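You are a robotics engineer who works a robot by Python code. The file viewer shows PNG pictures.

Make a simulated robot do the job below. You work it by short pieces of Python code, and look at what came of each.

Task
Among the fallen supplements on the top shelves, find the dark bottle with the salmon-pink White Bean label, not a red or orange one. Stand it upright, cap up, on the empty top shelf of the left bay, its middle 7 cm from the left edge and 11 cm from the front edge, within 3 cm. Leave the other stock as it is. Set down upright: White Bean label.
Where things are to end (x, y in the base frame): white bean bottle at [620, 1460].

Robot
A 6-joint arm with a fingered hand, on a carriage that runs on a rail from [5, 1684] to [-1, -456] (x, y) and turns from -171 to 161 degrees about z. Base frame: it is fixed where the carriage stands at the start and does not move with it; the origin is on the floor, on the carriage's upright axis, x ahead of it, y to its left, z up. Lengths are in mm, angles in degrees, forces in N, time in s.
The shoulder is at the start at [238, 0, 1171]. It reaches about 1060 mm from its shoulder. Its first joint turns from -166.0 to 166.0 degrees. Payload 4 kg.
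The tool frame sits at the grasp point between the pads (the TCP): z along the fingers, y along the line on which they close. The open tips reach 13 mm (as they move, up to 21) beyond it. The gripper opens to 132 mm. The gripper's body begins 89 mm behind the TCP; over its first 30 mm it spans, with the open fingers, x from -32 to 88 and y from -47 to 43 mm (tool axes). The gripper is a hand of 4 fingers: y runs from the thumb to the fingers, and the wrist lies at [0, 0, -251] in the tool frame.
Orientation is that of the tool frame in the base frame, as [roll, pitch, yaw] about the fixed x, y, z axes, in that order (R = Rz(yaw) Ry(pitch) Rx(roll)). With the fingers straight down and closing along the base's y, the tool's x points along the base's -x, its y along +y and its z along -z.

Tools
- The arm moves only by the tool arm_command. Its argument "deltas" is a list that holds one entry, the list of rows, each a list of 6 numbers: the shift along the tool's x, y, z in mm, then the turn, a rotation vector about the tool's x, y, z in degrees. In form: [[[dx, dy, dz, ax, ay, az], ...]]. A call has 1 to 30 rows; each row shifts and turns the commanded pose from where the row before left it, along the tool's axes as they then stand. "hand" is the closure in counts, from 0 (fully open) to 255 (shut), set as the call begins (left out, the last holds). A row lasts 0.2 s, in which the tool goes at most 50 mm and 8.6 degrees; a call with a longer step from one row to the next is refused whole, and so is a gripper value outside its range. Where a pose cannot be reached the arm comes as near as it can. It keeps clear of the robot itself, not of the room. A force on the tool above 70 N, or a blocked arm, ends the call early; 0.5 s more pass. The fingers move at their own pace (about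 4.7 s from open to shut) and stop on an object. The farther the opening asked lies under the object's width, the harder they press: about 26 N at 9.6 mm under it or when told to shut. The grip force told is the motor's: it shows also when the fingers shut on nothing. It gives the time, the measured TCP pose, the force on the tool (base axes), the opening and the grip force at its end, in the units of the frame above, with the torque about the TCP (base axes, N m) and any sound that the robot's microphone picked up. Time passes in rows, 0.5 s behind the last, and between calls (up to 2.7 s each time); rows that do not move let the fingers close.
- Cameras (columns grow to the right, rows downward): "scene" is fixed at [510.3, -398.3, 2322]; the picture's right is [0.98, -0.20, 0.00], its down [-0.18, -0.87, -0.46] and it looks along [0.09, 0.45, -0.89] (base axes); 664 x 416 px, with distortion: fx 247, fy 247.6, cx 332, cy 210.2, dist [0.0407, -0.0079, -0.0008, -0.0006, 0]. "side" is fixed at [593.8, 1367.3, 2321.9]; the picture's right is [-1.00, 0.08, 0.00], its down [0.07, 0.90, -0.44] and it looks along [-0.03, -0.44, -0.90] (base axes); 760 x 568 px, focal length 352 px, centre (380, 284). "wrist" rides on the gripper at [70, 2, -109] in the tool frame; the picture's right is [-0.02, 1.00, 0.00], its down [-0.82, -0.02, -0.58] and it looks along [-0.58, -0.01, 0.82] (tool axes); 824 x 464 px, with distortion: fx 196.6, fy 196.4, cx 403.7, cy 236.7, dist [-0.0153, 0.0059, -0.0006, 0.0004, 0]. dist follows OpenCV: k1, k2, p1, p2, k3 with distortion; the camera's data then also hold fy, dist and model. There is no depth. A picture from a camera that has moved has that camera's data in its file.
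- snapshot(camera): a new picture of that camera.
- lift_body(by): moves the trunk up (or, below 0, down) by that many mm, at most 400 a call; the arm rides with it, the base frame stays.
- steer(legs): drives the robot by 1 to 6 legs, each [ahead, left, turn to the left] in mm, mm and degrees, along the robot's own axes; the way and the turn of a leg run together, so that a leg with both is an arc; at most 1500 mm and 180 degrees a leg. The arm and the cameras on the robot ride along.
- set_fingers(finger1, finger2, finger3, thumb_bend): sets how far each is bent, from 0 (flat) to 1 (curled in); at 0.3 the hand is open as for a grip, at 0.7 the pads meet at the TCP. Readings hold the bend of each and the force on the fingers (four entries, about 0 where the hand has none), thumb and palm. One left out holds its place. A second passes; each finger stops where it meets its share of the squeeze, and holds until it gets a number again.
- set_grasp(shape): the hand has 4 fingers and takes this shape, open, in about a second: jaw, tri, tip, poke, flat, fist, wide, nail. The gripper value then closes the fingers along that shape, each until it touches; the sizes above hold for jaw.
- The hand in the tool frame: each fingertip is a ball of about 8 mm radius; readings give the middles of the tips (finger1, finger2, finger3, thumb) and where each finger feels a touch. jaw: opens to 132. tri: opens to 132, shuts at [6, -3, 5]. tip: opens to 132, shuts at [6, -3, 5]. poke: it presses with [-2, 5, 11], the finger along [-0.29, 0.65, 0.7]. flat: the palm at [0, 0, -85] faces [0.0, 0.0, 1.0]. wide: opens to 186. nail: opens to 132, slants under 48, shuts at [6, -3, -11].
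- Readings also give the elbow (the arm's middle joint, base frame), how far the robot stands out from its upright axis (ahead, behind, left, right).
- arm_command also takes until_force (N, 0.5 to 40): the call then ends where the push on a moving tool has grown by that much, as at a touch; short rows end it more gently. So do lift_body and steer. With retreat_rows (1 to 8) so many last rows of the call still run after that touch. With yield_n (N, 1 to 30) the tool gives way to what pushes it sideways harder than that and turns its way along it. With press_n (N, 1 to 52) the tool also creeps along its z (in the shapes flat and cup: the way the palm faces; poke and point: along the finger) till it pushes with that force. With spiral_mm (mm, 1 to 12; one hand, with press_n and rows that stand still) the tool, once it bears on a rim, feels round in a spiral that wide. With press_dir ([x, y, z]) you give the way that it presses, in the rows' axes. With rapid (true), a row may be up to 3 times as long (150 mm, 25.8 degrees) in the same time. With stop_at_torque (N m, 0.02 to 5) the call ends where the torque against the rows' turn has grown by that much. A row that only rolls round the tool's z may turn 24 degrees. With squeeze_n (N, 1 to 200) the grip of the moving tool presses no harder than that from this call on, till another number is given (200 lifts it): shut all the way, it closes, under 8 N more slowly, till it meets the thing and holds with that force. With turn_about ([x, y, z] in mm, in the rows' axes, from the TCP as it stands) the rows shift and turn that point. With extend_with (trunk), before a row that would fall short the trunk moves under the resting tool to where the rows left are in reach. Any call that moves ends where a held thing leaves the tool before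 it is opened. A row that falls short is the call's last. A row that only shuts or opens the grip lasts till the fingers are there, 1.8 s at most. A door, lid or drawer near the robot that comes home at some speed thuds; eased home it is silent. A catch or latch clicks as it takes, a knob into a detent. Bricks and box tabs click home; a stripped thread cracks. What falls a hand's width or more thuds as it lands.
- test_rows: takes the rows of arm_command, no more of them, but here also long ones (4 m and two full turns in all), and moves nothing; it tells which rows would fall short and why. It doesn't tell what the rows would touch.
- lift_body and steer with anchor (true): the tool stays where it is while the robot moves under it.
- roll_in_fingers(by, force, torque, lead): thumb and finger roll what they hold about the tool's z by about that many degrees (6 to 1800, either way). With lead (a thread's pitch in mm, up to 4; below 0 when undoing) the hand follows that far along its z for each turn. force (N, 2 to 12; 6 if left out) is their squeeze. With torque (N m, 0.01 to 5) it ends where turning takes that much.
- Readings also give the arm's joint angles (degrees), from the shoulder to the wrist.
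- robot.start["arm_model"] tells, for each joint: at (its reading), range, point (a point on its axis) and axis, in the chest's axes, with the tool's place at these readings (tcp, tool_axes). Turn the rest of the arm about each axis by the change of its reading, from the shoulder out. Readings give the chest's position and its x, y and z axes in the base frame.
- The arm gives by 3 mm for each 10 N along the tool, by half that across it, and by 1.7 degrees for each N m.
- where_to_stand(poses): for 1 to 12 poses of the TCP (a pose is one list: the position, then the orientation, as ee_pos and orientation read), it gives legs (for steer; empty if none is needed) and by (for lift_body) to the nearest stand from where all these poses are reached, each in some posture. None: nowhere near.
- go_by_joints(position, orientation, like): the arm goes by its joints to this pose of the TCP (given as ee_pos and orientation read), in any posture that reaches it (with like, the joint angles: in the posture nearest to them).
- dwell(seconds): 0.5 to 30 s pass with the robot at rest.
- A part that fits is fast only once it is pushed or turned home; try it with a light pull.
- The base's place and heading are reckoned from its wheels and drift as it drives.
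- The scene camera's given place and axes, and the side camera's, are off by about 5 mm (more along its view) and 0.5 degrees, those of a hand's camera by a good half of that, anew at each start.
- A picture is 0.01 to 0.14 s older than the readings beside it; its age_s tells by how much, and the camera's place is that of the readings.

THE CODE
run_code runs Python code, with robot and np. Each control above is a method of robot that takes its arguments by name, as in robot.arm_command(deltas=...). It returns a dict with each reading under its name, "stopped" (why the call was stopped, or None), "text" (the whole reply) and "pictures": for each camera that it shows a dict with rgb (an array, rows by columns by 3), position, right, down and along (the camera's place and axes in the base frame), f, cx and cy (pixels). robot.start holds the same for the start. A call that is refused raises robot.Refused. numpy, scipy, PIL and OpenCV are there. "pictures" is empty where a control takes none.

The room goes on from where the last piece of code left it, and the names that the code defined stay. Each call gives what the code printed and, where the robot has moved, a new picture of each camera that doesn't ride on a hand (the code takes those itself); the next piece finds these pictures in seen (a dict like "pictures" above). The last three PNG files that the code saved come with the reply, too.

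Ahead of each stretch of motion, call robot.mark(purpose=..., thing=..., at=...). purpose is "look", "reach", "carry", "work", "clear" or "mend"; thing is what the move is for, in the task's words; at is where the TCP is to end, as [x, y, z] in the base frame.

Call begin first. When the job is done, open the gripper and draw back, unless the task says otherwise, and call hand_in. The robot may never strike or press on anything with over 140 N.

Request:
begin()

```text
The code runs in /workdir/runs/start0.
t: 0.0
ee_pos: [303.0, -538.0, 1140.0]
orientation: [-179.9, -0.5, 179.6]
contact_force: [-0.2, -0.2, 0.3]
wrist_torque: [0.02, -0.01, 0.0]
finger_gap: 132.0
finger_force: 0.0
shape: jaw
bend: [0.3, 0.3, 0.3, 0.3]
finger forces: [0.0, 0.0, 0.1, 0.0, 0.0, 0.0]
fingertips: [[17.9, 73.7, 4.2], [-17.6, 72.8, 5.1], [-18.2, -73.6, 4.9], [17.7, -74.2, 4.7]]
joint angles: [83.1, 22.4, 0.0, 98.2, -0.4, 59.3, -172.5]
elbow: [260.6, -196.5, 1547.2]
trunk travel left (down, up): [-487.0, 142.0]
robot x, y, heading: [-0.8, -1.7, 0.1]
stands out: [350.0, 300.0, 1914.0, 686.0]
chest position: [239.0, 0.6, 1171.2]
chest axes: [[1.0, 0.0, 0.0], [0.0, 1.0, 0.0], [0.0, 0.0, 1.0]]
at 0 s; pictures: scene, side
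```

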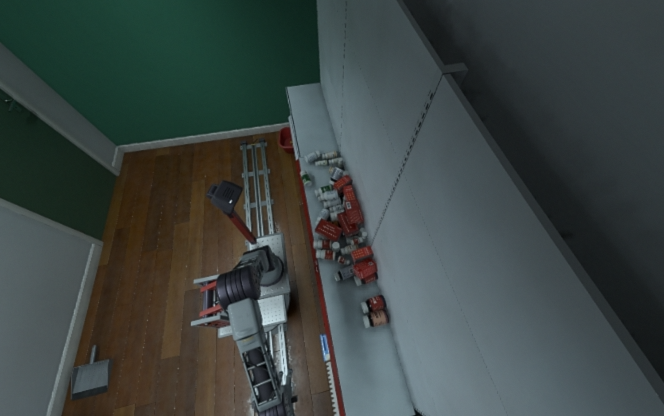

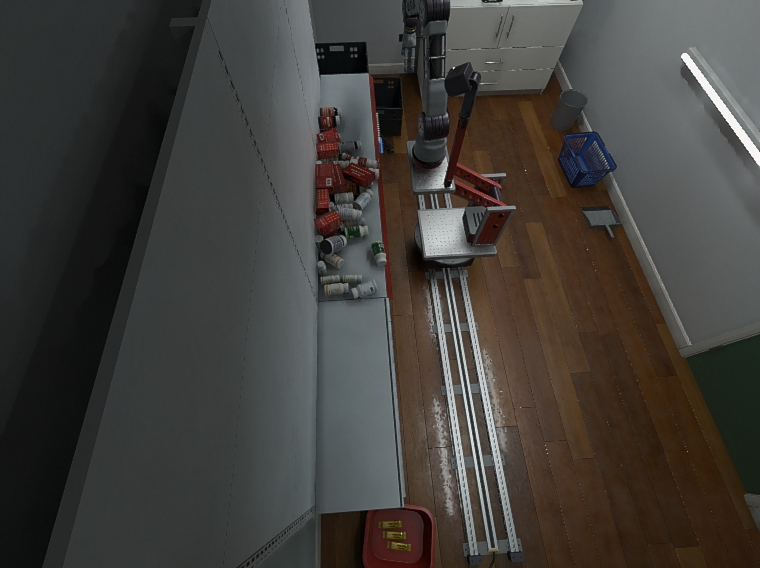

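```python
from PIL import Image
import cv2, json
s=robot.start
for k,v in s.items():
    if k not in('pictures',): print(k, v)
for c,p in s['pictures'].items():
    print(c,{k:v for k,v in p.items() if k!='rgb'})
w=robot.snapshot(camera='wrist')
print({k:v for k,v in w['pictures']['wrist'].items() if k!='rgb'})
Image.fromarray(w['pictures']['wrist']['rgb']).save('w0.png')
def crop(p,box,sc,name,gain=1.0):
    im=Image.fromarray(np.clip(p['rgb'].astype(float)*gain,0,255).astype(np.uint8)).crop(box)
    im=im.resize((int(im.width*sc),int(im.height*sc)),Image.LANCZOS); im.save(name)
crop(s['pictures']['scene'],(280,130,420,350),5,'a.png',1.7)
crop(s['pictures']['side'],(295,90,415,310),5,'b.png',1.7)
```

```text
stopped None
text t: 0.0
ee_pos: [303.0, -538.0, 1140.0]
orientation: [-179.9, -0.5, 179.6]
contact_force: [-0.2, -0.2, 0.3]
wrist_torque: [0.02, -0.01, 0.0]
finger_gap: 132.0
finger_force: 0.0
shape: jaw
bend: [0.3, 0.3, 0.3, 0.3]
finger forces: [0.0, 0.0, 0.1, 0.0, 0.0, 0.0]
fingertips: [[17.9, 73.7, 4.2], [-17.6, 72.8, 5.1], [-18.2, -73.6, 4.9], [17.7, -74.2, 4.7]]
joint angles: [83.1, 22.4, 0.0, 98.2, -0.4, 59.3, -172.5]
elbow: [260.6, -196.5, 1547.2]
trunk travel left (down, up): [-487.0, 142.0]
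robot x, y, heading: [-0.8, -1.7, 0.1]
stands out: [350.0, 300.0, 1914.0, 686.0]
chest position: [239.0, 0.6, 1171.2]
chest axes: [[1.0, 0.0, 0.0], [0.0, 1.0, 0.0], [0.0, 0.0, 1.0]]
t 0.0
ee_pos [303.0, -538.0, 1140.0]
orientation [-179.9, -0.5, 179.6]
contact_force [-0.2, -0.2, 0.3]
wrist_torque [0.02, -0.01, 0.0]
finger_gap 132.0
finger_force 0.0
shape jaw
bend [0.3, 0.3, 0.3, 0.3]
finger forces [0.0, 0.0, 0.1, 0.0, 0.0, 0.0]
fingertips [[17.9, 73.7, 4.2], [-17.6, 72.8, 5.1], [-18.2, -73.6, 4.9], [17.7, -74.2, 4.7]]
joint angles [83.1, 22.4, 0.0, 98.2, -0.4, 59.3, -172.5]
elbow [260.6, -196.5, 1547.2]
trunk travel left (down, up) [-487.0, 142.0]
robot x, y, heading [-0.8, -1.7, 0.1]
stands out [350.0, 300.0, 1914.0, 686.0]
chest position [239.0, 0.6, 1171.2]
chest axes [[1.0, 0.0, 0.0], [0.0, 1.0, 0.0], [0.0, 0.0, 1.0]]
arm_model {'at': [83.06, 22.4, 0.0, 98.25, -0.45, 59.34, -172.46], 'range': [[-164.0, 164.0], [-84.0, 118.0], [0.0, 0.0], [2.0, 147.0], [-164.0, 164.0], [-115.0, 115.0], [-172.0, 172.0]], 'point': [[0.0, 0.0, -162.5], [0.0, 0.0, 0.0], [5.9, -48.1, 117.6], [24.0, -197.2, 376.7], [39.0, -320.2, 349.9], [65.5, -538.5, 219.5], [65.1, -538.6, 149.5]], 'axis': [[0.0, 0.0, -1.0], [0.9927, 0.1208, 0.0], [0.0, 0.0, 0.0], [0.9927, 0.1208, 0.0], [0.1039, -0.854, -0.5098], [0.9922, 0.1247, -0.0067], [-0.0066, -0.0009, -1.0]], 'slides': [False, False, False, False, False, False, False], 'tcp': [63.9, -538.8, -31.8], 'tool_axes': [[-1.0, 0.0066, 0.0066], [0.0066, 1.0, -0.001], [-0.0066, -0.0009, -1.0]]}
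scene {'position': array([ 510.3, -398.3, 2322. ]), 'right': array([ 0.9798, -0.2   ,  0.    ]), 'down': array([-0.1772, -0.8685, -0.463 ]), 'along': array([ 0.0926,  0.4536, -0.8864]), 'f': 247.0, 'cx': 332.0, 'cy': 210.2, 'fy': 247.6, 'dist': array([ 0.0407, -0.0079, -0.0008, -0.0006,  0.    ]), 'model': 'radial', 'age_s': 0.037}
wrist {'position': array([ 233.3, -536.5, 1249.5]), 'right': array([ 3.210e-02,  9.995e-01, -5.000e-04]), 'down': array([ 0.8191, -0.026 ,  0.573 ]), 'along': array([ 0.5727, -0.0189, -0.8195]), 'f': 196.6, 'cx': 403.7, 'cy': 236.7, 'fy': 196.4, 'dist': array([-0.0153,  0.0059, -0.0006,  0.0004,  0.    ]), 'model': 'radial', 'age_s': 0.024}
side {'position': array([ 593.8, 1367.3, 2321.9]), 'right': array([-0.9972,  0.0753,  0.    ]), 'down': array([ 0.0677,  0.896 , -0.4388]), 'along': array([-0.033 , -0.4375, -0.8986]), 'f': 351.6, 'cx': 380.0, 'cy': 284.0, 'age_s': 0.029}
{'position': array([ 233.3, -536.5, 1249.5]), 'right': array([ 3.210e-02,  9.995e-01, -5.000e-04]), 'down': array([ 0.8191, -0.026 ,  0.573 ]), 'along': array([ 0.5727, -0.0189, -0.8195]), 'f': 196.6, 'cx': 403.7, 'cy': 236.7, 'fy': 196.4, 'dist': array([-0.0153,  0.0059, -0.0006,  0.0004,  0.    ]), 'model': 'radial', 'age_s': 0.024}
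at 0 s; pictures: w0.png, a.png, b.png
```

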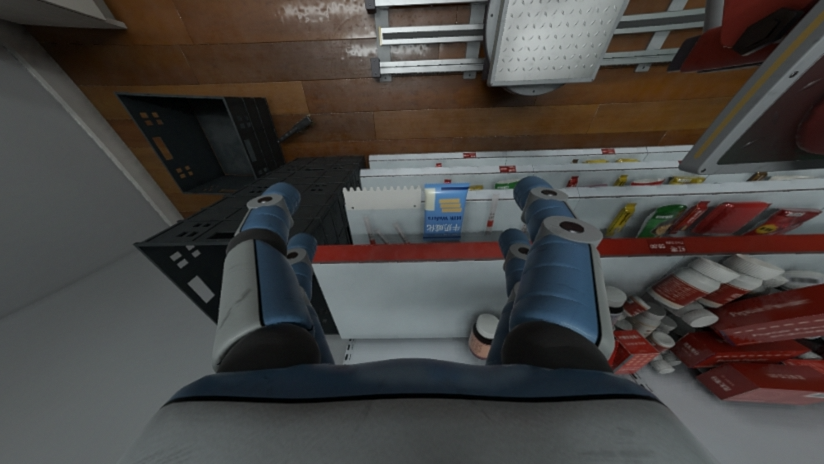

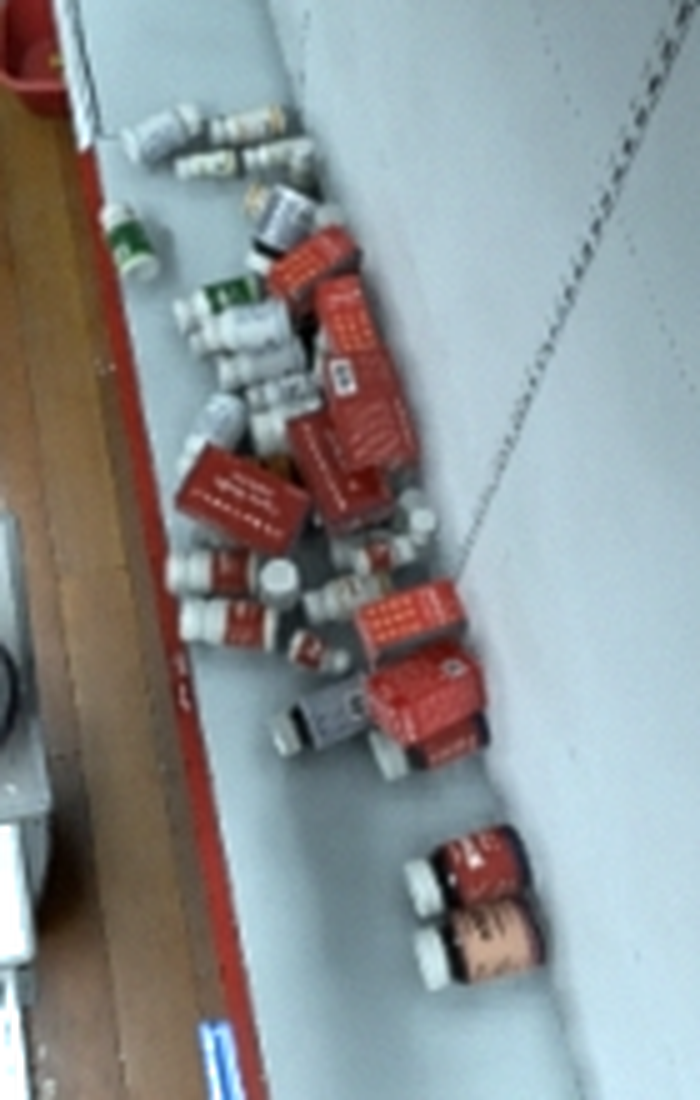

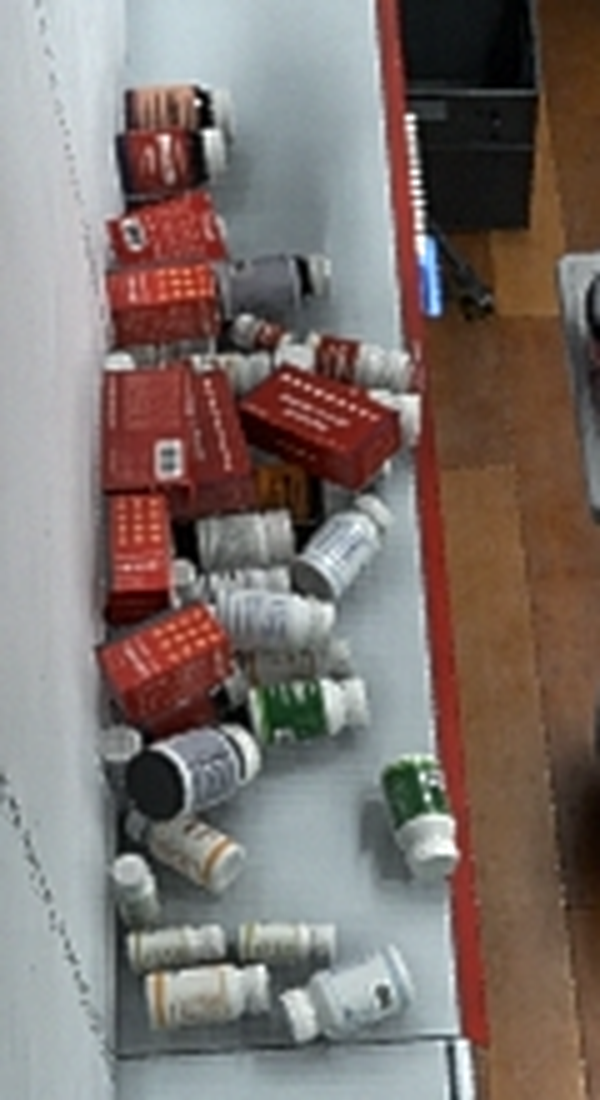

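```python
from scipy.spatial.transform import Rotation as Rot
def ray(p,u,v):
    K=np.array([[p['f'],0,p['cx']],[0,p.get('fy',p['f']),p['cy']],[0,0,1.]])
    d=p.get('dist',None); d=np.zeros(5) if d is None else np.array(d,float)
    x,y=cv2.undistortPointsIter(np.array([[[u,v]]],float),K,d,None,None,(3,100,1e-9))[0,0]
    r=x*np.array(p['right'])+y*np.array(p['down'])+np.array(p['along'])
    return np.array(p['position'],float), r/np.linalg.norm(r)
def proj(p,X):
    X=np.atleast_2d(np.array(X,float))-np.array(p['position'])
    C=np.stack([X@np.array(p['right']),X@np.array(p['down']),X@np.array(p['along'])],1)
    K=np.array([[p['f'],0,p['cx']],[0,p.get('fy',p['f']),p['cy']],[0,0,1.]])
    d=p.get('dist',None); d=np.zeros(5) if d is None else np.array(d,float)
    return cv2.projectPoints(C,np.zeros(3),np.zeros(3),K,d)[0][:,0]
def onz(p,u,v,z):
    o,r=ray(p,u,v); return o+r*(z-o[2])/r[2]
def tri(*obs):
    A=np.zeros((3,3));b=np.zeros(3);rs=[]
    for p,u,v in obs:
        o,r=ray(p,u,v);M=np.eye(3)-np.outer(r,r);A+=M;b+=M@o;rs.append((o,M))
    X=np.linalg.solve(A,b)
    return X.round(1),[round(float(np.linalg.norm(M@(X-o))),1) for o,M in rs]
def avg(cam,n=8):
    ps=[robot.snapshot(camera=cam)['pictures'][cam] for i in range(n)]
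    p=dict(ps[0]); p['rgb']=np.mean([q['rgb'].astype(float) for q in ps],0); return p
from PIL import ImageDraw
def cropg(p,box,sc,name,gain=1.0,step=10,pts=None):
    im=Image.fromarray(np.clip(p['rgb'].astype(float)*gain,0,255).astype(np.uint8)).crop(box)
    im=im.resize((int(im.width*sc),int(im.height*sc)),Image.BICUBIC)
    d=ImageDraw.Draw(im)
    for u in range((box[0]//step+1)*step,box[2],step):
        x=(u-box[0]+.5)*sc; d.line([(x,0),(x,8)],fill='yellow'); d.text((x+2,8),str(u),fill='yellow')
        for v in range((box[1]//step+1)*step,box[3],step):
            y=(v-box[1]+.5)*sc; d.ellipse([x-1,y-1,x+1,y+1],fill='yellow')
    for v in range((box[1]//step+1)*step,box[3],step):
        y=(v-box[1]+.5)*sc; d.line([(0,y),(8,y)],fill='yellow'); d.text((10,y-5),str(v),fill='yellow')
    if pts is not None:
        for u,v in pts:
            x=(u-box[0]+.5)*sc;y=(v-box[1]+.5)*sc; d.ellipse([x-1.5,y-1.5,x+1.5,y+1.5],fill=(0,255,0))
    im.save(name)
S0=avg('scene');D0=avg('side');W0=avg('wrist')
cropg(S0,(345,280,405,340),14,'a.png',1.8)
cropg(D0,(305,65,385,140),12,'b.png',1.8)
cropg(W0,(300,220,540,380),5,'c.png',1.8,20)
```

```text
at 0 s; pictures: a.png, b.png, c.png
```

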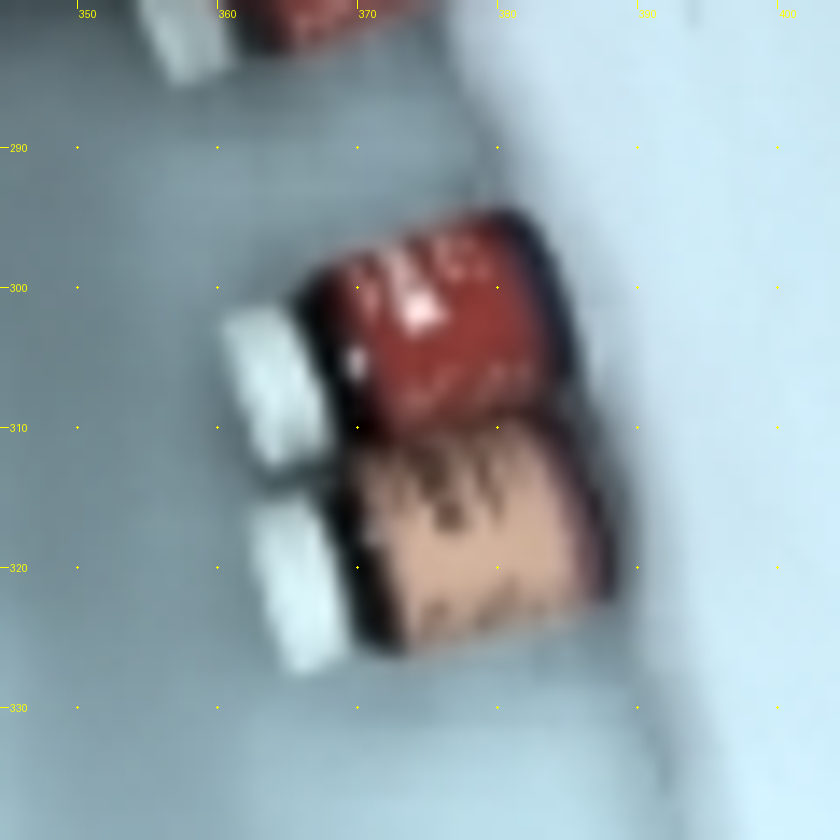

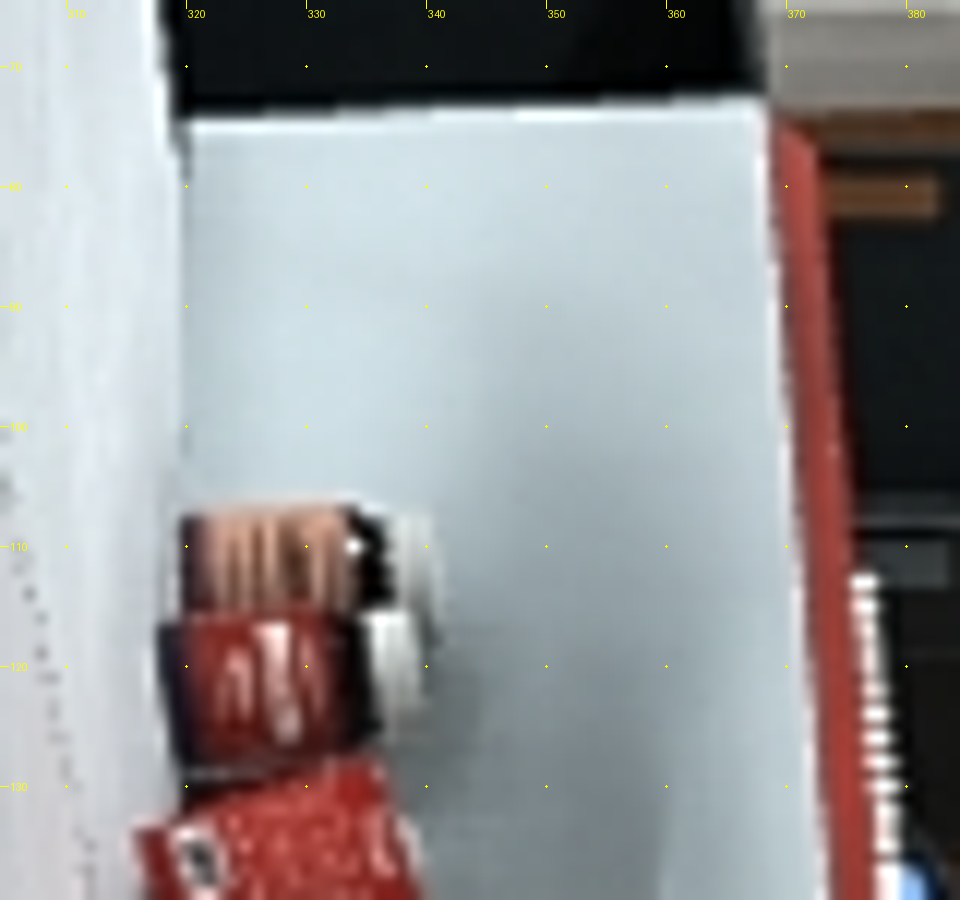

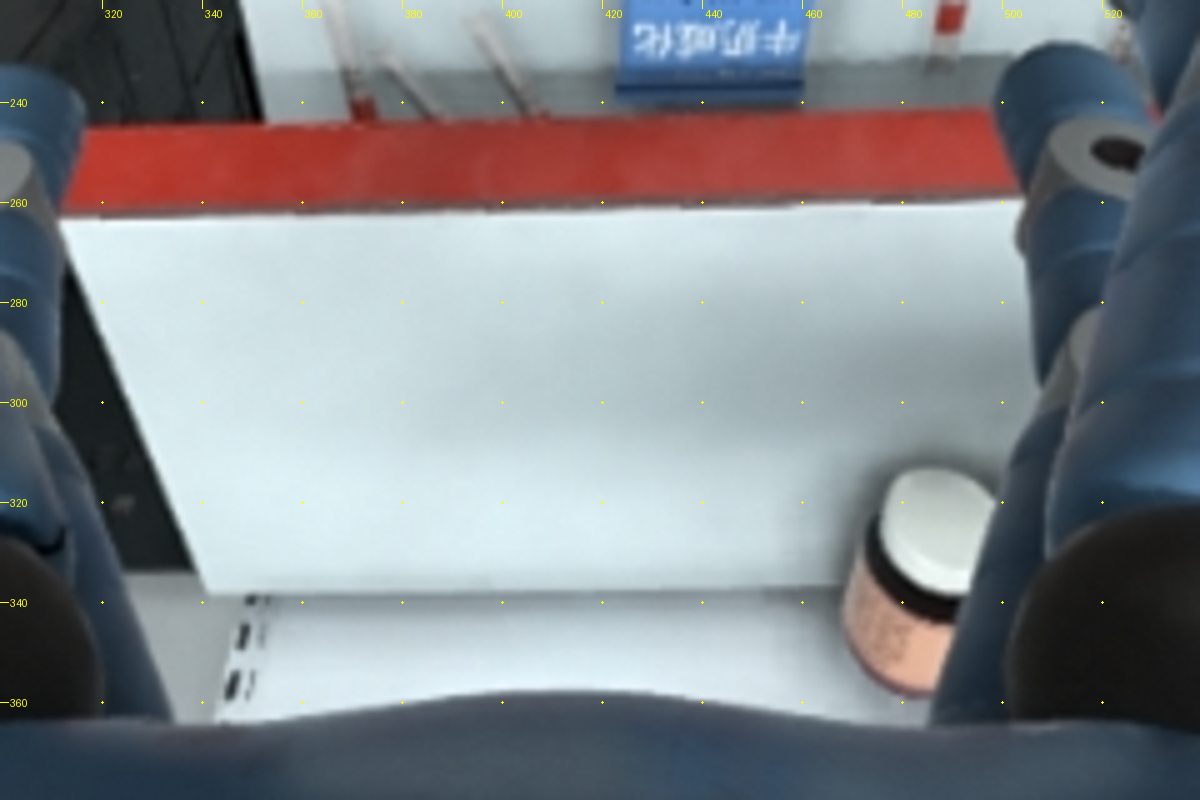

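```python
print('cap face', tri((S0,363.5,321.5),(D0,340.5,112.5),(W0,487.5,322.5)))
print('cap face', tri((S0,363.5,321.5),(W0,487.5,322.5)))
print('shelf right front', tri((D0,368.5,72.7),(W0,311.5,263.5)))
print('shelf right back', tri((D0,320,74.5),(W0,341,338)))
cropg(S0,(275,70,355,170),10,'a.png',1.8)
cropg(D0,(300,470,430,530),9,'b.png',1.8)
cropg(D0,(300,270,410,330),9,'c.png',1.8)
```

```text
cap face (array([ 680. , -350.2,  985.6]), [2.1, 5.1, 3.6])
cap face (array([ 679.2, -348.8,  981.8]), [0.3, 0.3])
shelf right front (array([ 504.1, -736.3,  953.7]), [2.9, 2.9])
shelf right back (array([ 800.5, -740.8,  953.1]), [3.6, 3.6])
at 0 s; pictures: a.png, b.png, c.png
```

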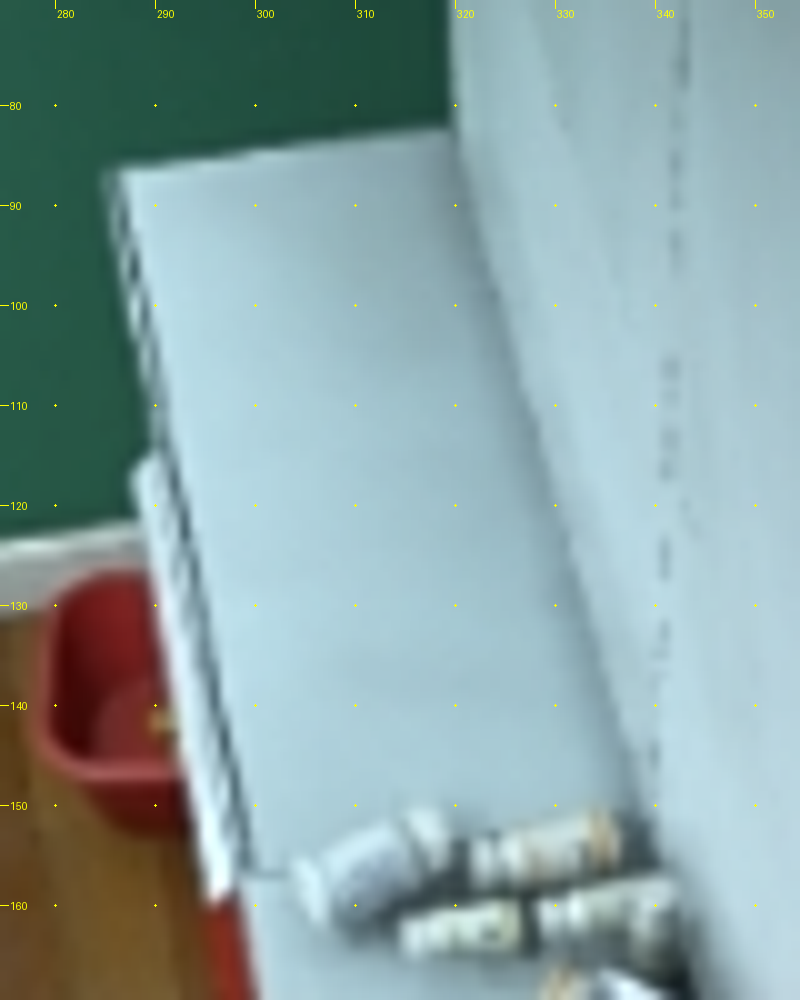

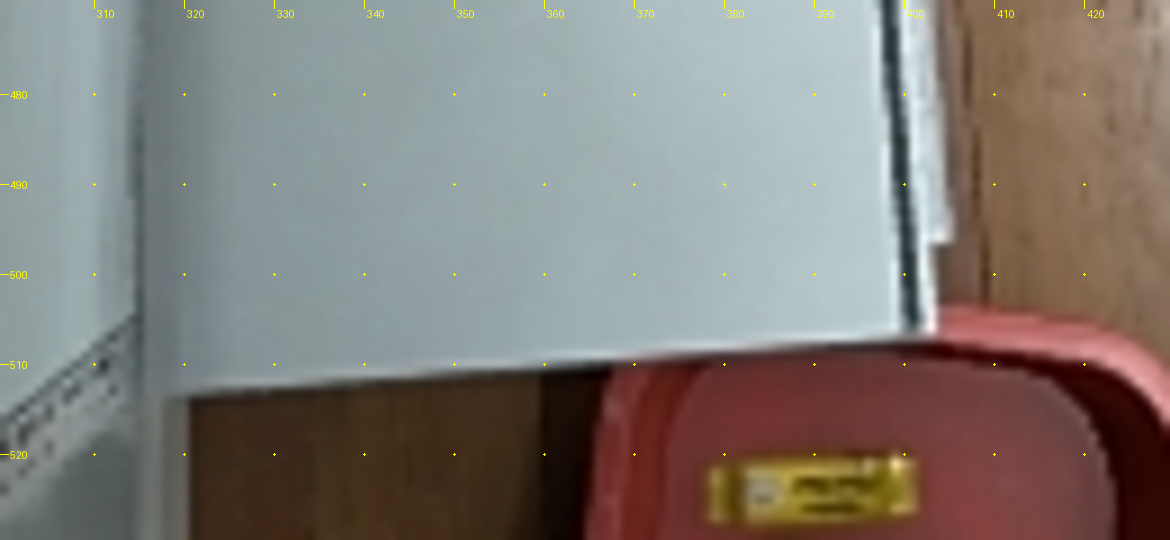

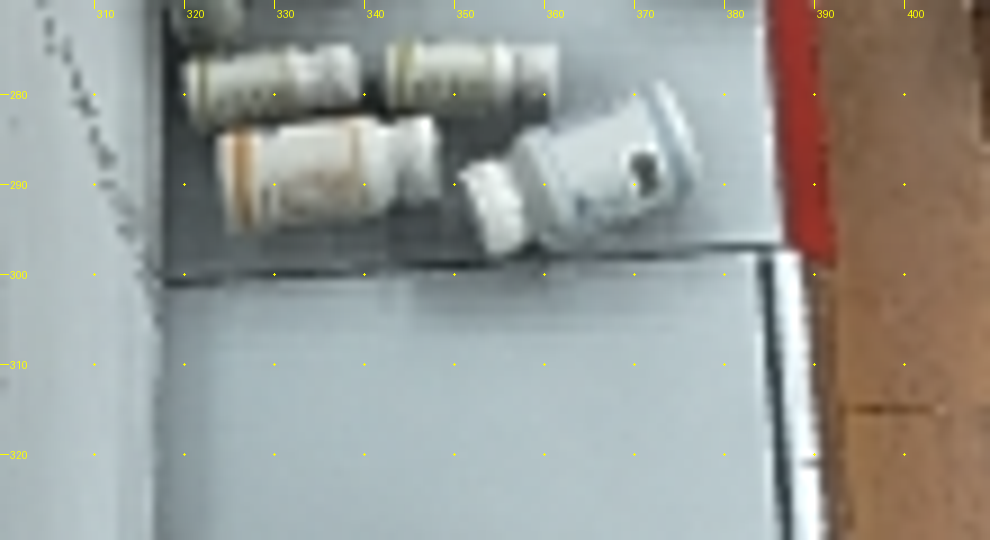

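```python
print('left front', tri((S0,286.8,86.8),(D0,400,507.3)))
print('left back', tri((S0,319.5,82.3),(D0,315.5,513.5)))
print('seam front', tri((S0,299.8,157),(D0,384,297.3)))
for z in (940,950,960):
    print(z,[onz(D0,u,v,z).round() for u,v in [(400,507.3),(403.5,507),(315.5,513.5),(384,297.3),(318,301)]])
    print(z,[onz(W0,u,v,z).round() for u,v in [(311.5,263.5),(341,338),(465,336.5),(500,259)]])
for n,(u,v) in dict(capL=(362.3,315.3),capR=(365.2,327.7),capL2=(366.3,314.5),capR2=(369.7,326.5),shR=(372,326.4),botR=(388.5,322.3),botL=(384.5,308),shL=(370,311.5),redcapL=(360.2,302),redcapR=(363.8,313),redL=(368,298.3),redbotL=(381.5,294)).items():
    print(n,onz(S0,u,v,987).round())
cropg(W0,(560,190,824,420),4,'c.png',1.8,20)
cropg(S0,(170,170,350,416),4,'a.png',1.8,20)
cropg(D0,(370,0,550,290),4,'b.png',1.8,20)
```

```text
left front (array([ 527.5, 1527.3,  939.4]), [11.4, 11.4])
left back (array([ 806.6, 1522.4,  947.5]), [12.2, 12.2])
seam front (array([523.5, 762.9, 948. ]), [7.6, 7.6])
940 [array([ 539., 1527.,  940.]), array([ 527., 1527.,  940.]), array([ 820., 1523.,  940.]), array([531., 759., 940.]), array([813., 755., 940.])]
940 [array([ 513., -743.,  940.]), array([ 819., -746.,  940.]), array([ 821., -371.,  940.]), array([ 513., -344.,  940.])]
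950 [array([ 539., 1526.,  950.]), array([ 528., 1526.,  950.]), array([ 819., 1522.,  950.]), array([531., 764., 950.]), array([812., 760., 950.])]
950 [array([ 504., -736.,  950.]), array([ 800., -739.,  950.]), array([ 802., -377.,  950.]), array([ 504., -350.,  950.])]
960 [array([ 540., 1524.,  960.]), array([ 528., 1524.,  960.]), array([ 817., 1521.,  960.]), array([532., 768., 960.]), array([810., 764., 960.])]
960 [array([ 495., -729.,  960.]), array([ 781., -732.,  960.]), array([ 783., -382.,  960.]), array([ 495., -356.,  960.])]
capL [ 680. -321.  987.]
capR [ 679. -377.  987.]
capL2 [ 700. -321.  987.]
capR2 [ 702. -376.  987.]
shR [ 713. -378.  987.]
botR [ 797. -376.  987.]
botL [ 798. -310.  987.]
shL [ 722. -312.  987.]
redcapL [ 685. -259.  987.]
redcapR [ 690. -312.  987.]
redL [ 729. -250.  987.]
redbotL [ 803. -243.  987.]
at 0 s; pictures: c.png, a.png, b.png
```

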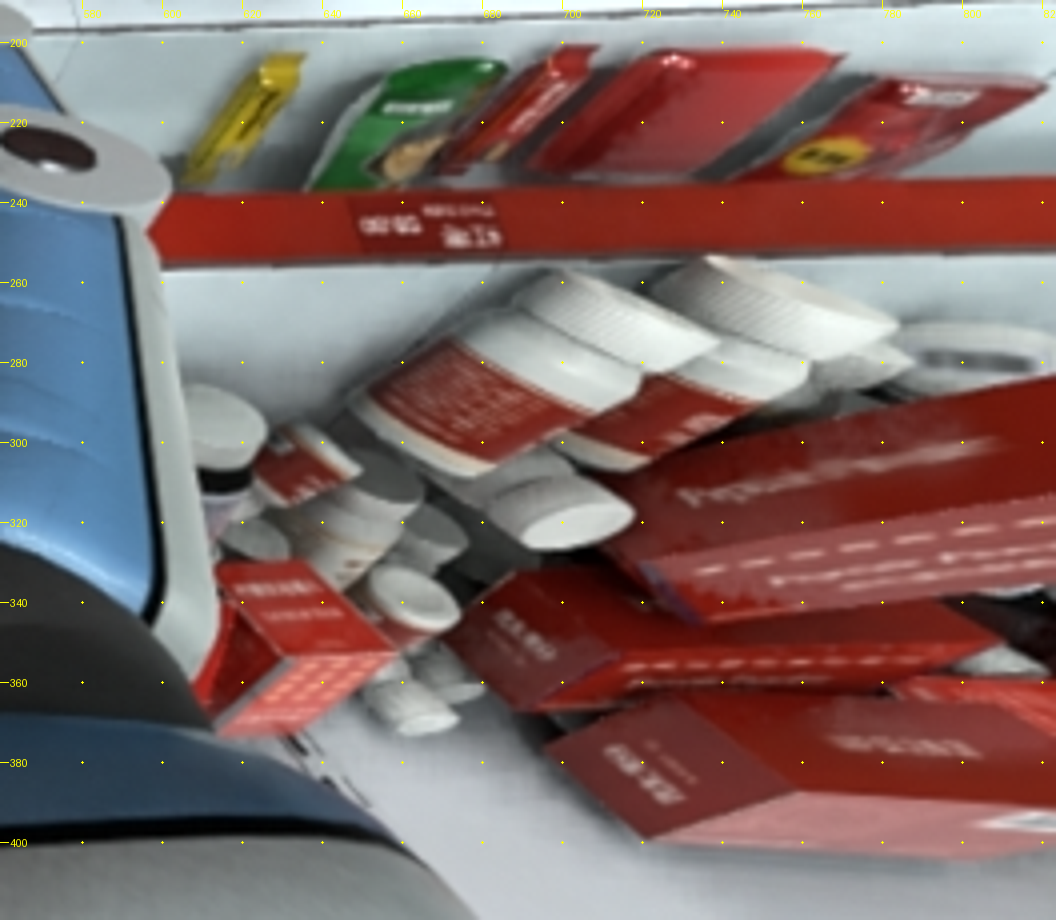

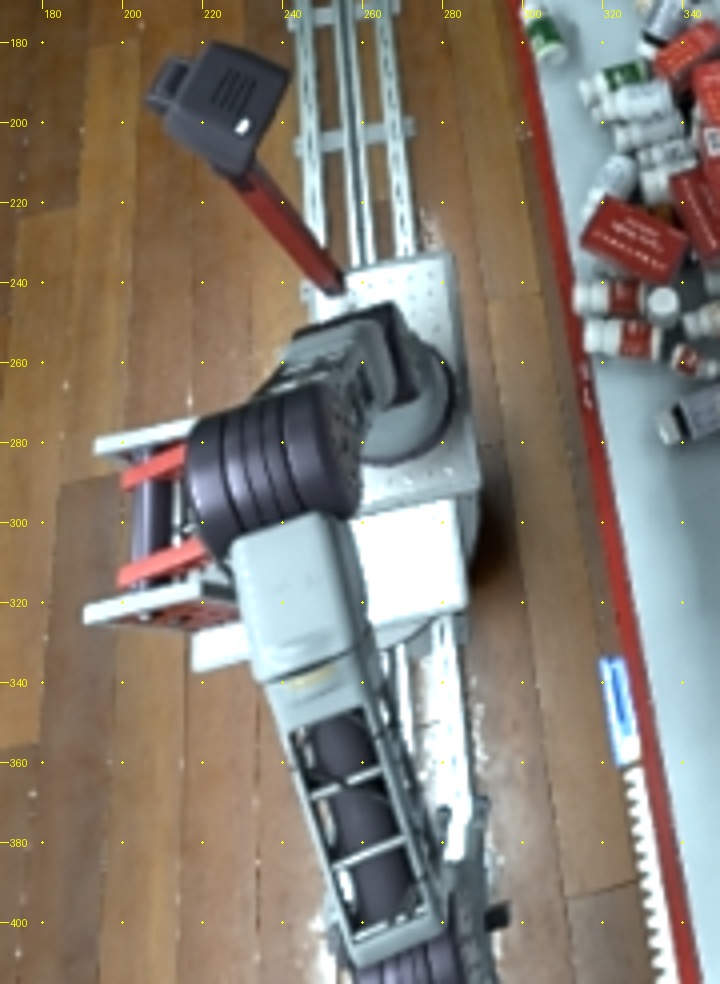

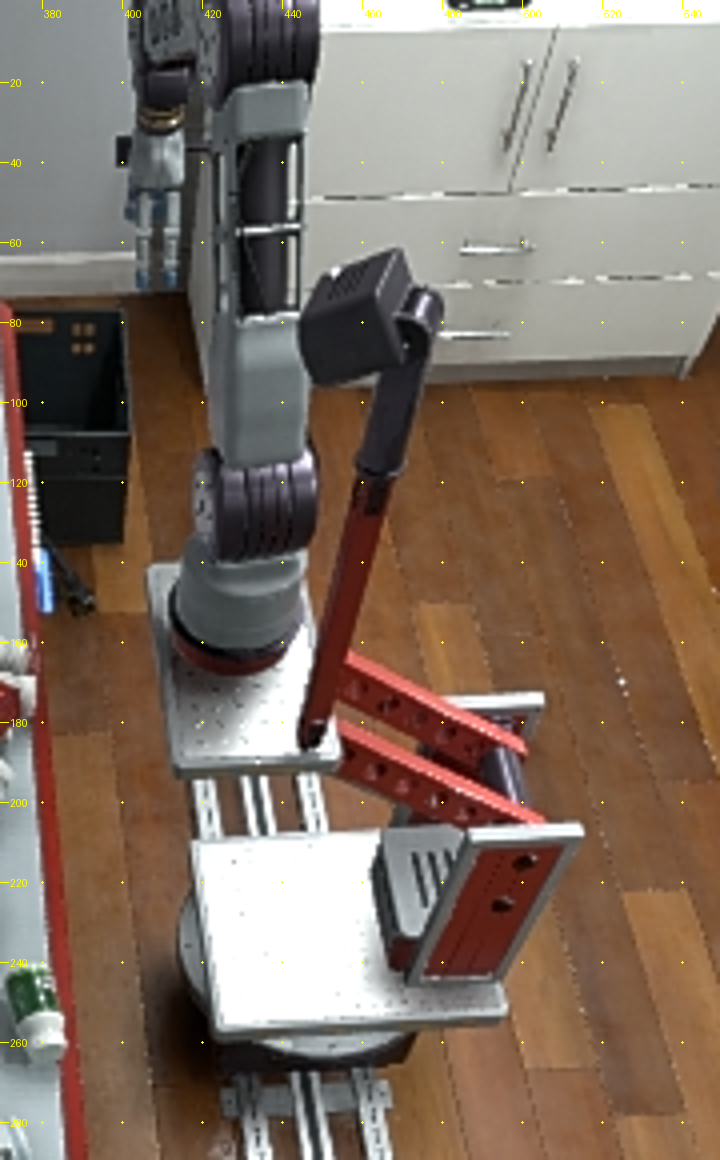

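```python
from scipy.optimize import least_squares
from scipy.spatial.transform import Slerp
AM=s['arm_model']
def fk(q,chest=np.array([239.0,0.6,1171.2]),allp=False):
    R=np.eye(3);t=np.zeros(3);pts=[]
    for i in range(7):
        a=np.array(AM['axis'][i]);p=np.array(AM['point'][i])
        pts.append(R@p+t+chest)
        if np.linalg.norm(a)<.5: continue
        Ri=Rot.from_rotvec(a/np.linalg.norm(a)*np.radians(q[i]-AM['at'][i])).as_matrix()
        t=R@(p-Ri@p)+t;R=R@Ri
    P=R@np.array(AM['tcp'])+t+chest;RR=R@Rot.from_matrix(np.array(AM['tool_axes']).T).as_matrix()
    return (P,RR,pts) if allp else (P,RR)
def ik(P,R,q0,chest=np.array([239.0,0.6,1171.2])):
    idx=[0,1,3,4,5,6]
    def f(x):
        q=np.zeros(7);q[idx]=x;p,r=fk(q,chest)
        return np.r_[p-P,300*Rot.from_matrix(r.T@R).as_rotvec()]
    r=least_squares(f,np.array(q0,float)[idx]);q=np.zeros(7);q[idx]=r.x
    return q,np.linalg.norm(r.fun)
def Rfront(tilt,yaw=0,roll=0):
    t=np.radians(tilt);z=np.array([np.cos(t),0,-np.sin(t)]);x=np.array([np.sin(t),0,np.cos(t)])
    return Rot.from_euler('z',yaw,degrees=True).as_matrix()@Rot.from_euler('x',roll,degrees=True).as_matrix()@np.stack([x,np.cross(z,x),z],1)
np.set_printoptions(precision=1,suppress=True,linewidth=160)
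q0=np.array(s['joint angles'])
print(fk(q0))
for P,t in [((685,-348,987),15),((610,-350,1010),15),((600,-350,1040),25)]:
    for g in ([60,40,0,130,-90,70,0],[60,40,0,130,90,-70,-170],[60,40,0,130,90,70,0],[60,40,0,130,-90,-70,-170]):
        print(P,t,*ik(np.array(P,float),Rfront(t),g))
cropg(W0,(190,160,350,390),4,'a.png',1.8,20)
cropg(W0,(480,160,640,390),4,'b.png',1.8,20)
cropg(D0,(385,0,435,80),12,'c.png',1.8,10)
```

```text
(array([ 302.8, -538.7, 1139.7]), array([[-1.,  0., -0.],
       [ 0.,  1., -0.],
       [ 0., -0., -1.]]))
(685, -348, 987) 15 [ 59.8  48.    0.  128.7 -60.6 -73.4  93. ] 5.094753836989342e-13
(685, -348, 987) 15 [  59.8   48.     0.   128.7  299.4  -73.4 -267. ] 1.4380322969322514e-13
(685, -348, 987) 15 [ 59.8  48.    0.  128.7 119.4  73.4 -87. ] 3.4050122687299405e-13
(685, -348, 987) 15 [  59.8   48.     0.   128.7  -60.6  -73.4 -267. ] 5.128956451249034e-13
(610, -350, 1010) 15 [ 69.9  43.8   0.  134.5 -70.3 -74.4  91.6] 2.888807840118918e-13
(610, -350, 1010) 15 [  69.9   43.8    0.   134.5  289.7  -74.4 -268.4] 2.3777739673017957e-10
(610, -350, 1010) 15 [ 69.9  43.8   0.  134.6 109.6  74.4 -88.4] 5.021874462752445e-13
(610, -350, 1010) 15 [  69.9   43.8    0.   134.5  -70.3  -74.4 -268.4] 3.622275910734183e-13
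(600, -350, 1040) 25 [ 69.2  32.6   0.  136.1 -74.6 -61.5 102. ] 5.2918953161062645e-12
(600, -350, 1040) 25 [  69.2   32.6    0.   136.1  285.4  -61.5 -258. ] 6.783873133768892e-13
(600, -350, 1040) 25 [ 69.2  32.6   0.  136.1 105.3  61.5 -77.9] 4.340830714179764e-13
(600, -350, 1040) 25 [  69.2   32.6    0.   136.1  -74.6  -61.5 -258. ] 2.965409286342774e-13
at 0 s; pictures: a.png, b.png, c.png
```

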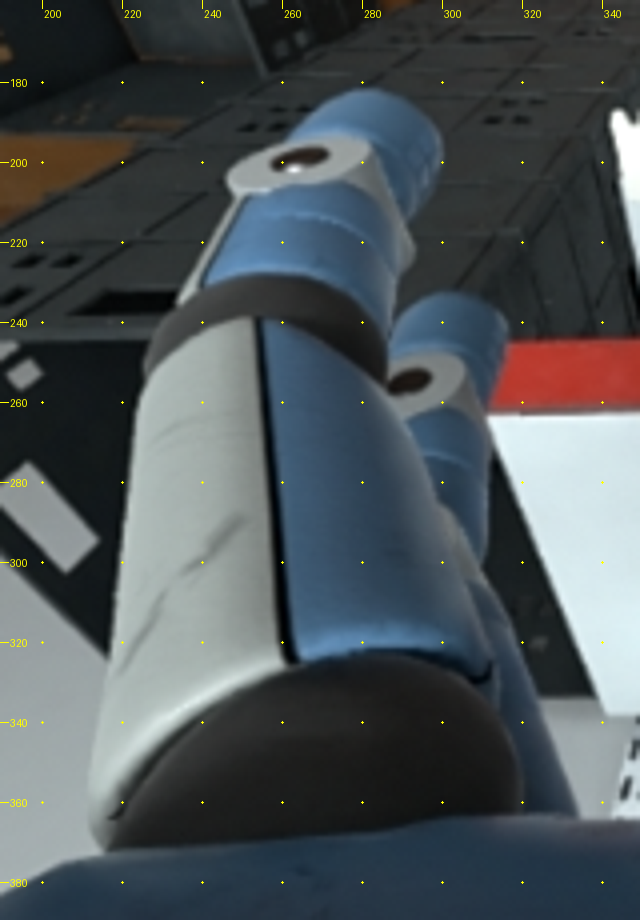

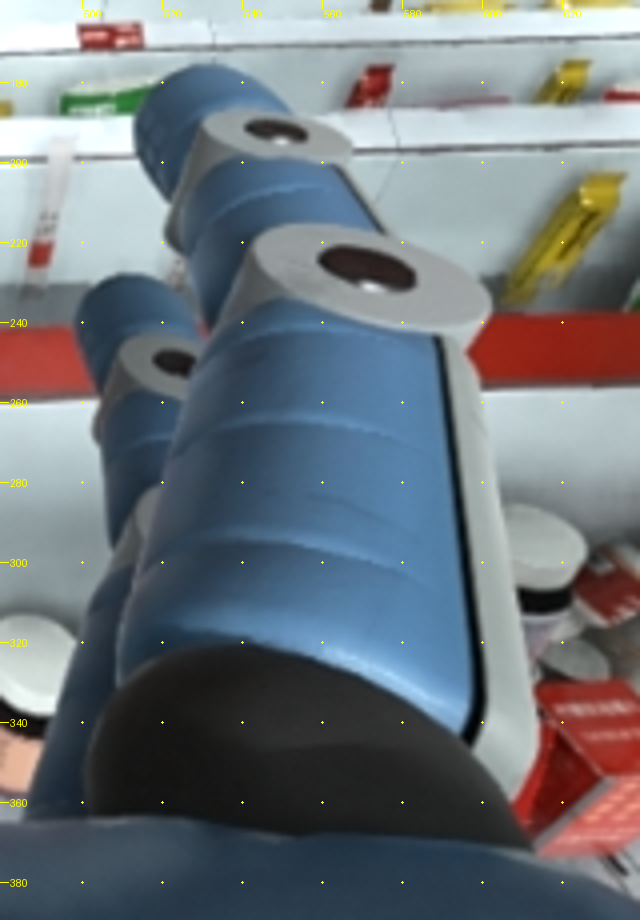

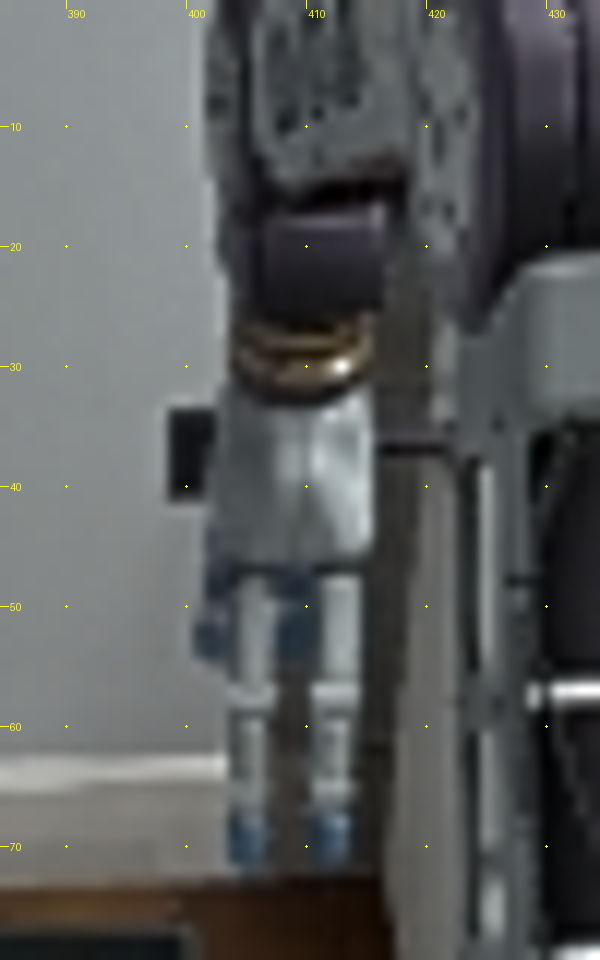

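```python
def pose(r): return np.array(r['ee_pos'],float),Rot.from_euler('xyz',r['orientation'],degrees=True).as_matrix()
def rows_from(P,R,poses):
    rows=[]
    for p,r in poses:
        rows.append([float(v) for v in np.r_[R.T@(p-P),np.degrees(Rot.from_matrix(R.T@r).as_rotvec())]]);P,R=p,r
    return rows
def ease(n): 
    t=np.arange(1,n+1)/n; return 0.5*t+0.5*(3*t**2-2*t**3)
def line(P,R,P1,R1,n):
    sl=Slerp([0,1],Rot.from_matrix([R,R1]))
    return [(P+(P1-P)*t,sl(min(t,1)).as_matrix()) for t in ease(n)]
P1=np.array([572,-350,1022.]);R1=Rfront(18)
q1,e=ik(P1,R1,[69,40,0,135,108,70,-85]);print(q1,e)
box=np.array([[x,y,z] for x in(-35,35) for y in(-82,82) for z in(13,-138)]+[[88,y,z] for y in(-47,47) for z in(-89,-130)])
ps=[]
for t in ease(24):
    q=q0+(q1-q0)*t;p,r,pts=fk(q,allp=True);ps.append((p,r));B=p+box@r.T
    print(p,'wrist',pts[5],'minz',B[:,2].min().round(),'maxx',B[:,0].max().round(),'maxy',B[:,1].max().round())
rows=rows_from(*pose(s),ps)
print(max(np.linalg.norm(r[:3]) for r in rows),max(np.linalg.norm(r[3:]) for r in rows))
print(robot.test_rows(deltas=[rows])['text'])
```

```text
[ 75.   39.5   0.  137.1 103.9  71.2 -86.6] 2.539131570757265e-13
[ 312.7 -529.5 1130.7] wrist [ 305.8 -536.8 1381.8] minz 1114.0 maxx 353.0 maxy -445.0
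[ 324.7 -518.4 1120.6] wrist [ 307.7 -535.1 1370.8] minz 1100.0 maxx 370.0 maxy -432.0
[ 338.4 -505.6 1110. ] wrist [ 309.9 -532.7 1358.2] minz 1083.0 maxx 390.0 maxy -417.0
[ 353.7 -491.3 1099.4] wrist [ 312.3 -529.6 1344.3] minz 1067.0 maxx 411.0 maxy -402.0
[ 370.2 -476.  1089.2] wrist [ 314.8 -525.7 1329.3] minz 1050.0 maxx 434.0 maxy -386.0
[ 387.7 -460.  1080. ] wrist [ 317.3 -520.9 1313.4] minz 1035.0 maxx 456.0 maxy -371.0
[ 405.8 -443.8 1071.9] wrist [ 319.9 -515.2 1297. ] minz 1021.0 maxx 479.0 maxy -358.0
[ 424.2 -427.9 1065.1] wrist [ 322.4 -508.6 1280.2] minz 1009.0 maxx 501.0 maxy -346.0
[ 442.5 -412.6 1059.7] wrist [ 324.7 -501.  1263.3] minz 1000.0 maxx 522.0 maxy -338.0
[ 460.5 -398.4 1055.6] wrist [ 326.9 -492.6 1246.5] minz 991.0 maxx 540.0 maxy -333.0
[ 477.8 -385.6 1052.6] wrist [ 328.9 -483.2 1230. ] minz 982.0 maxx 557.0 maxy -331.0
[ 494.1 -374.6 1050.5] wrist [ 330.7 -473.1 1214. ] minz 975.0 maxx 570.0 maxy -326.0
[ 509.2 -365.4 1049.1] wrist [ 332.1 -462.4 1198.7] minz 970.0 maxx 581.0 maxy -314.0
[ 522.8 -358.1 1047.9] wrist [ 333.3 -451.2 1184.3] minz 967.0 maxx 590.0 maxy -300.0
[ 534.7 -352.7 1046.7] wrist [ 334.2 -439.6 1170.8] minz 966.0 maxx 595.0 maxy -284.0
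[ 544.9 -349.  1045.3] wrist [ 334.8 -427.8 1158.4] minz 966.0 maxx 603.0 maxy -272.0
[ 553.3 -346.7 1043.6] wrist [ 335.1 -416.1 1147.1] minz 968.0 maxx 608.0 maxy -263.0
[ 560.  -345.6 1041.3] wrist [ 335.2 -404.6 1137. ] minz 971.0 maxx 611.0 maxy -258.0
[ 565.  -345.5 1038.6] wrist [ 335.1 -393.4 1128. ] minz 973.0 maxx 612.0 maxy -256.0
[ 568.5 -345.9 1035.4] wrist [ 334.8 -382.9 1120.2] minz 976.0 maxx 611.0 maxy -256.0
[ 570.7 -346.8 1032. ] wrist [ 334.4 -373.1 1113.5] minz 979.0 maxx 608.0 maxy -258.0
[ 571.9 -347.9 1028.5] wrist [ 334.  -364.2 1107.9] minz 981.0 maxx 604.0 maxy -261.0
[ 572.2 -349.  1025.1] wrist [ 333.5 -356.5 1103.3] minz 983.0 maxx 599.0 maxy -264.0
[ 572. -350. 1022.] wrist [ 333.  -350.  1099.7] minz 985.0 maxx 595.0 maxy -268.0
25.616959082693025 9.68581425607884
every row is in reach
fingertips at the last pose, as now bent (base frame): [[582.0, -424.0, 1038.0], [571.0, -424.0, 1004.0], [571.0, -276.0, 1004.0], [582.0, -276.0, 1038.0]]
at 0 s; pictures: scene, side
```

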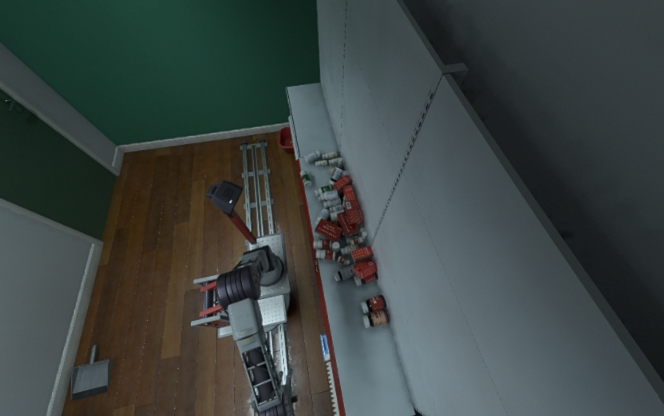

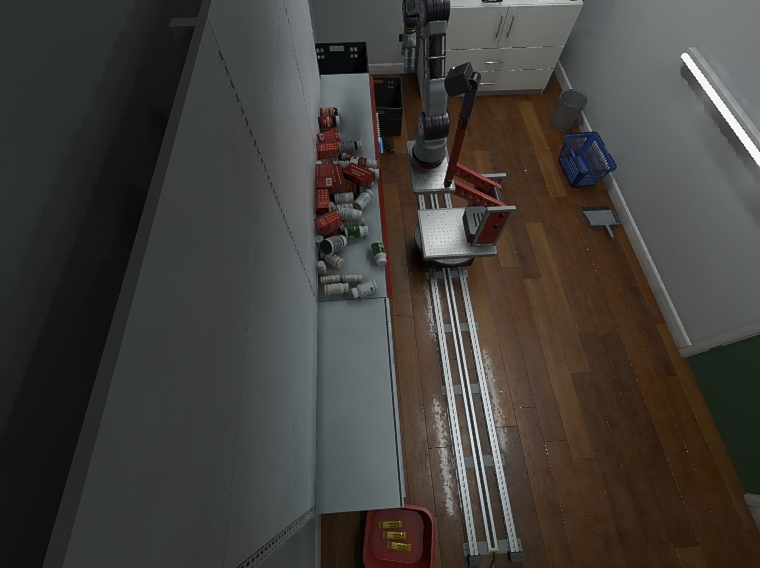

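```python
ps=[]
for t in ease(29):
    p,r=fk(q0+(q1-q0)*t);ps.append((p+[0,0,15*np.sin(np.pi*t)],r))
rows=rows_from(*pose(s),ps)
robot.mark(purpose='reach',thing='white bean bottle',at=[572,-350,1022])
r=robot.arm_command(deltas=[rows],hand=145)
print(r['text'])
W1=avg('wrist');r1=r
Image.fromarray(np.clip(W1['rgb']*1.4,0,255).astype(np.uint8)).resize((1648,928),Image.BICUBIC).save('a.png')
cropg(W1,(280,90,480,240),6,'b.png',1.6,10)
```

```text
t: 6.3
ee_pos: [570.0, -351.4, 1023.2]
orientation: [-179.7, -72.2, 0.1]
contact_force: [-0.1, 1.3, 0.0]
wrist_torque: [0.02, -0.03, 0.02]
finger_gap: 56.1
finger_force: 0.0
shape: jaw
bend: [0.53, 0.53, 0.53, 0.53]
finger forces: [0.0, 0.0, 0.0, 0.0, 0.0, 0.0]
fingertips: [[17.9, 35.9, 5.0], [-18.5, 35.4, 4.6], [-18.2, -35.8, 5.2], [18.0, -35.5, 6.1]]
joint angles: [75.1, 39.7, 0.0, 136.8, 103.5, 71.3, -86.3]
elbow: [315.0, -291.0, 1472.7]
joints allow a turn about the tool's z of: [250.0, -80.0]
trunk travel left (down, up): [-487.0, 142.0]
robot x, y, heading: [-0.8, -1.7, 0.1]
stands out: [596.0, 300.0, 1914.0, 686.0]
chest position: [239.0, 0.6, 1171.2]
chest axes: [[1.0, 0.0, 0.0], [0.0, 1.0, 0.0], [0.0, 0.0, 1.0]]
at 6 s; pictures: scene, side, a.png, b.png
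```

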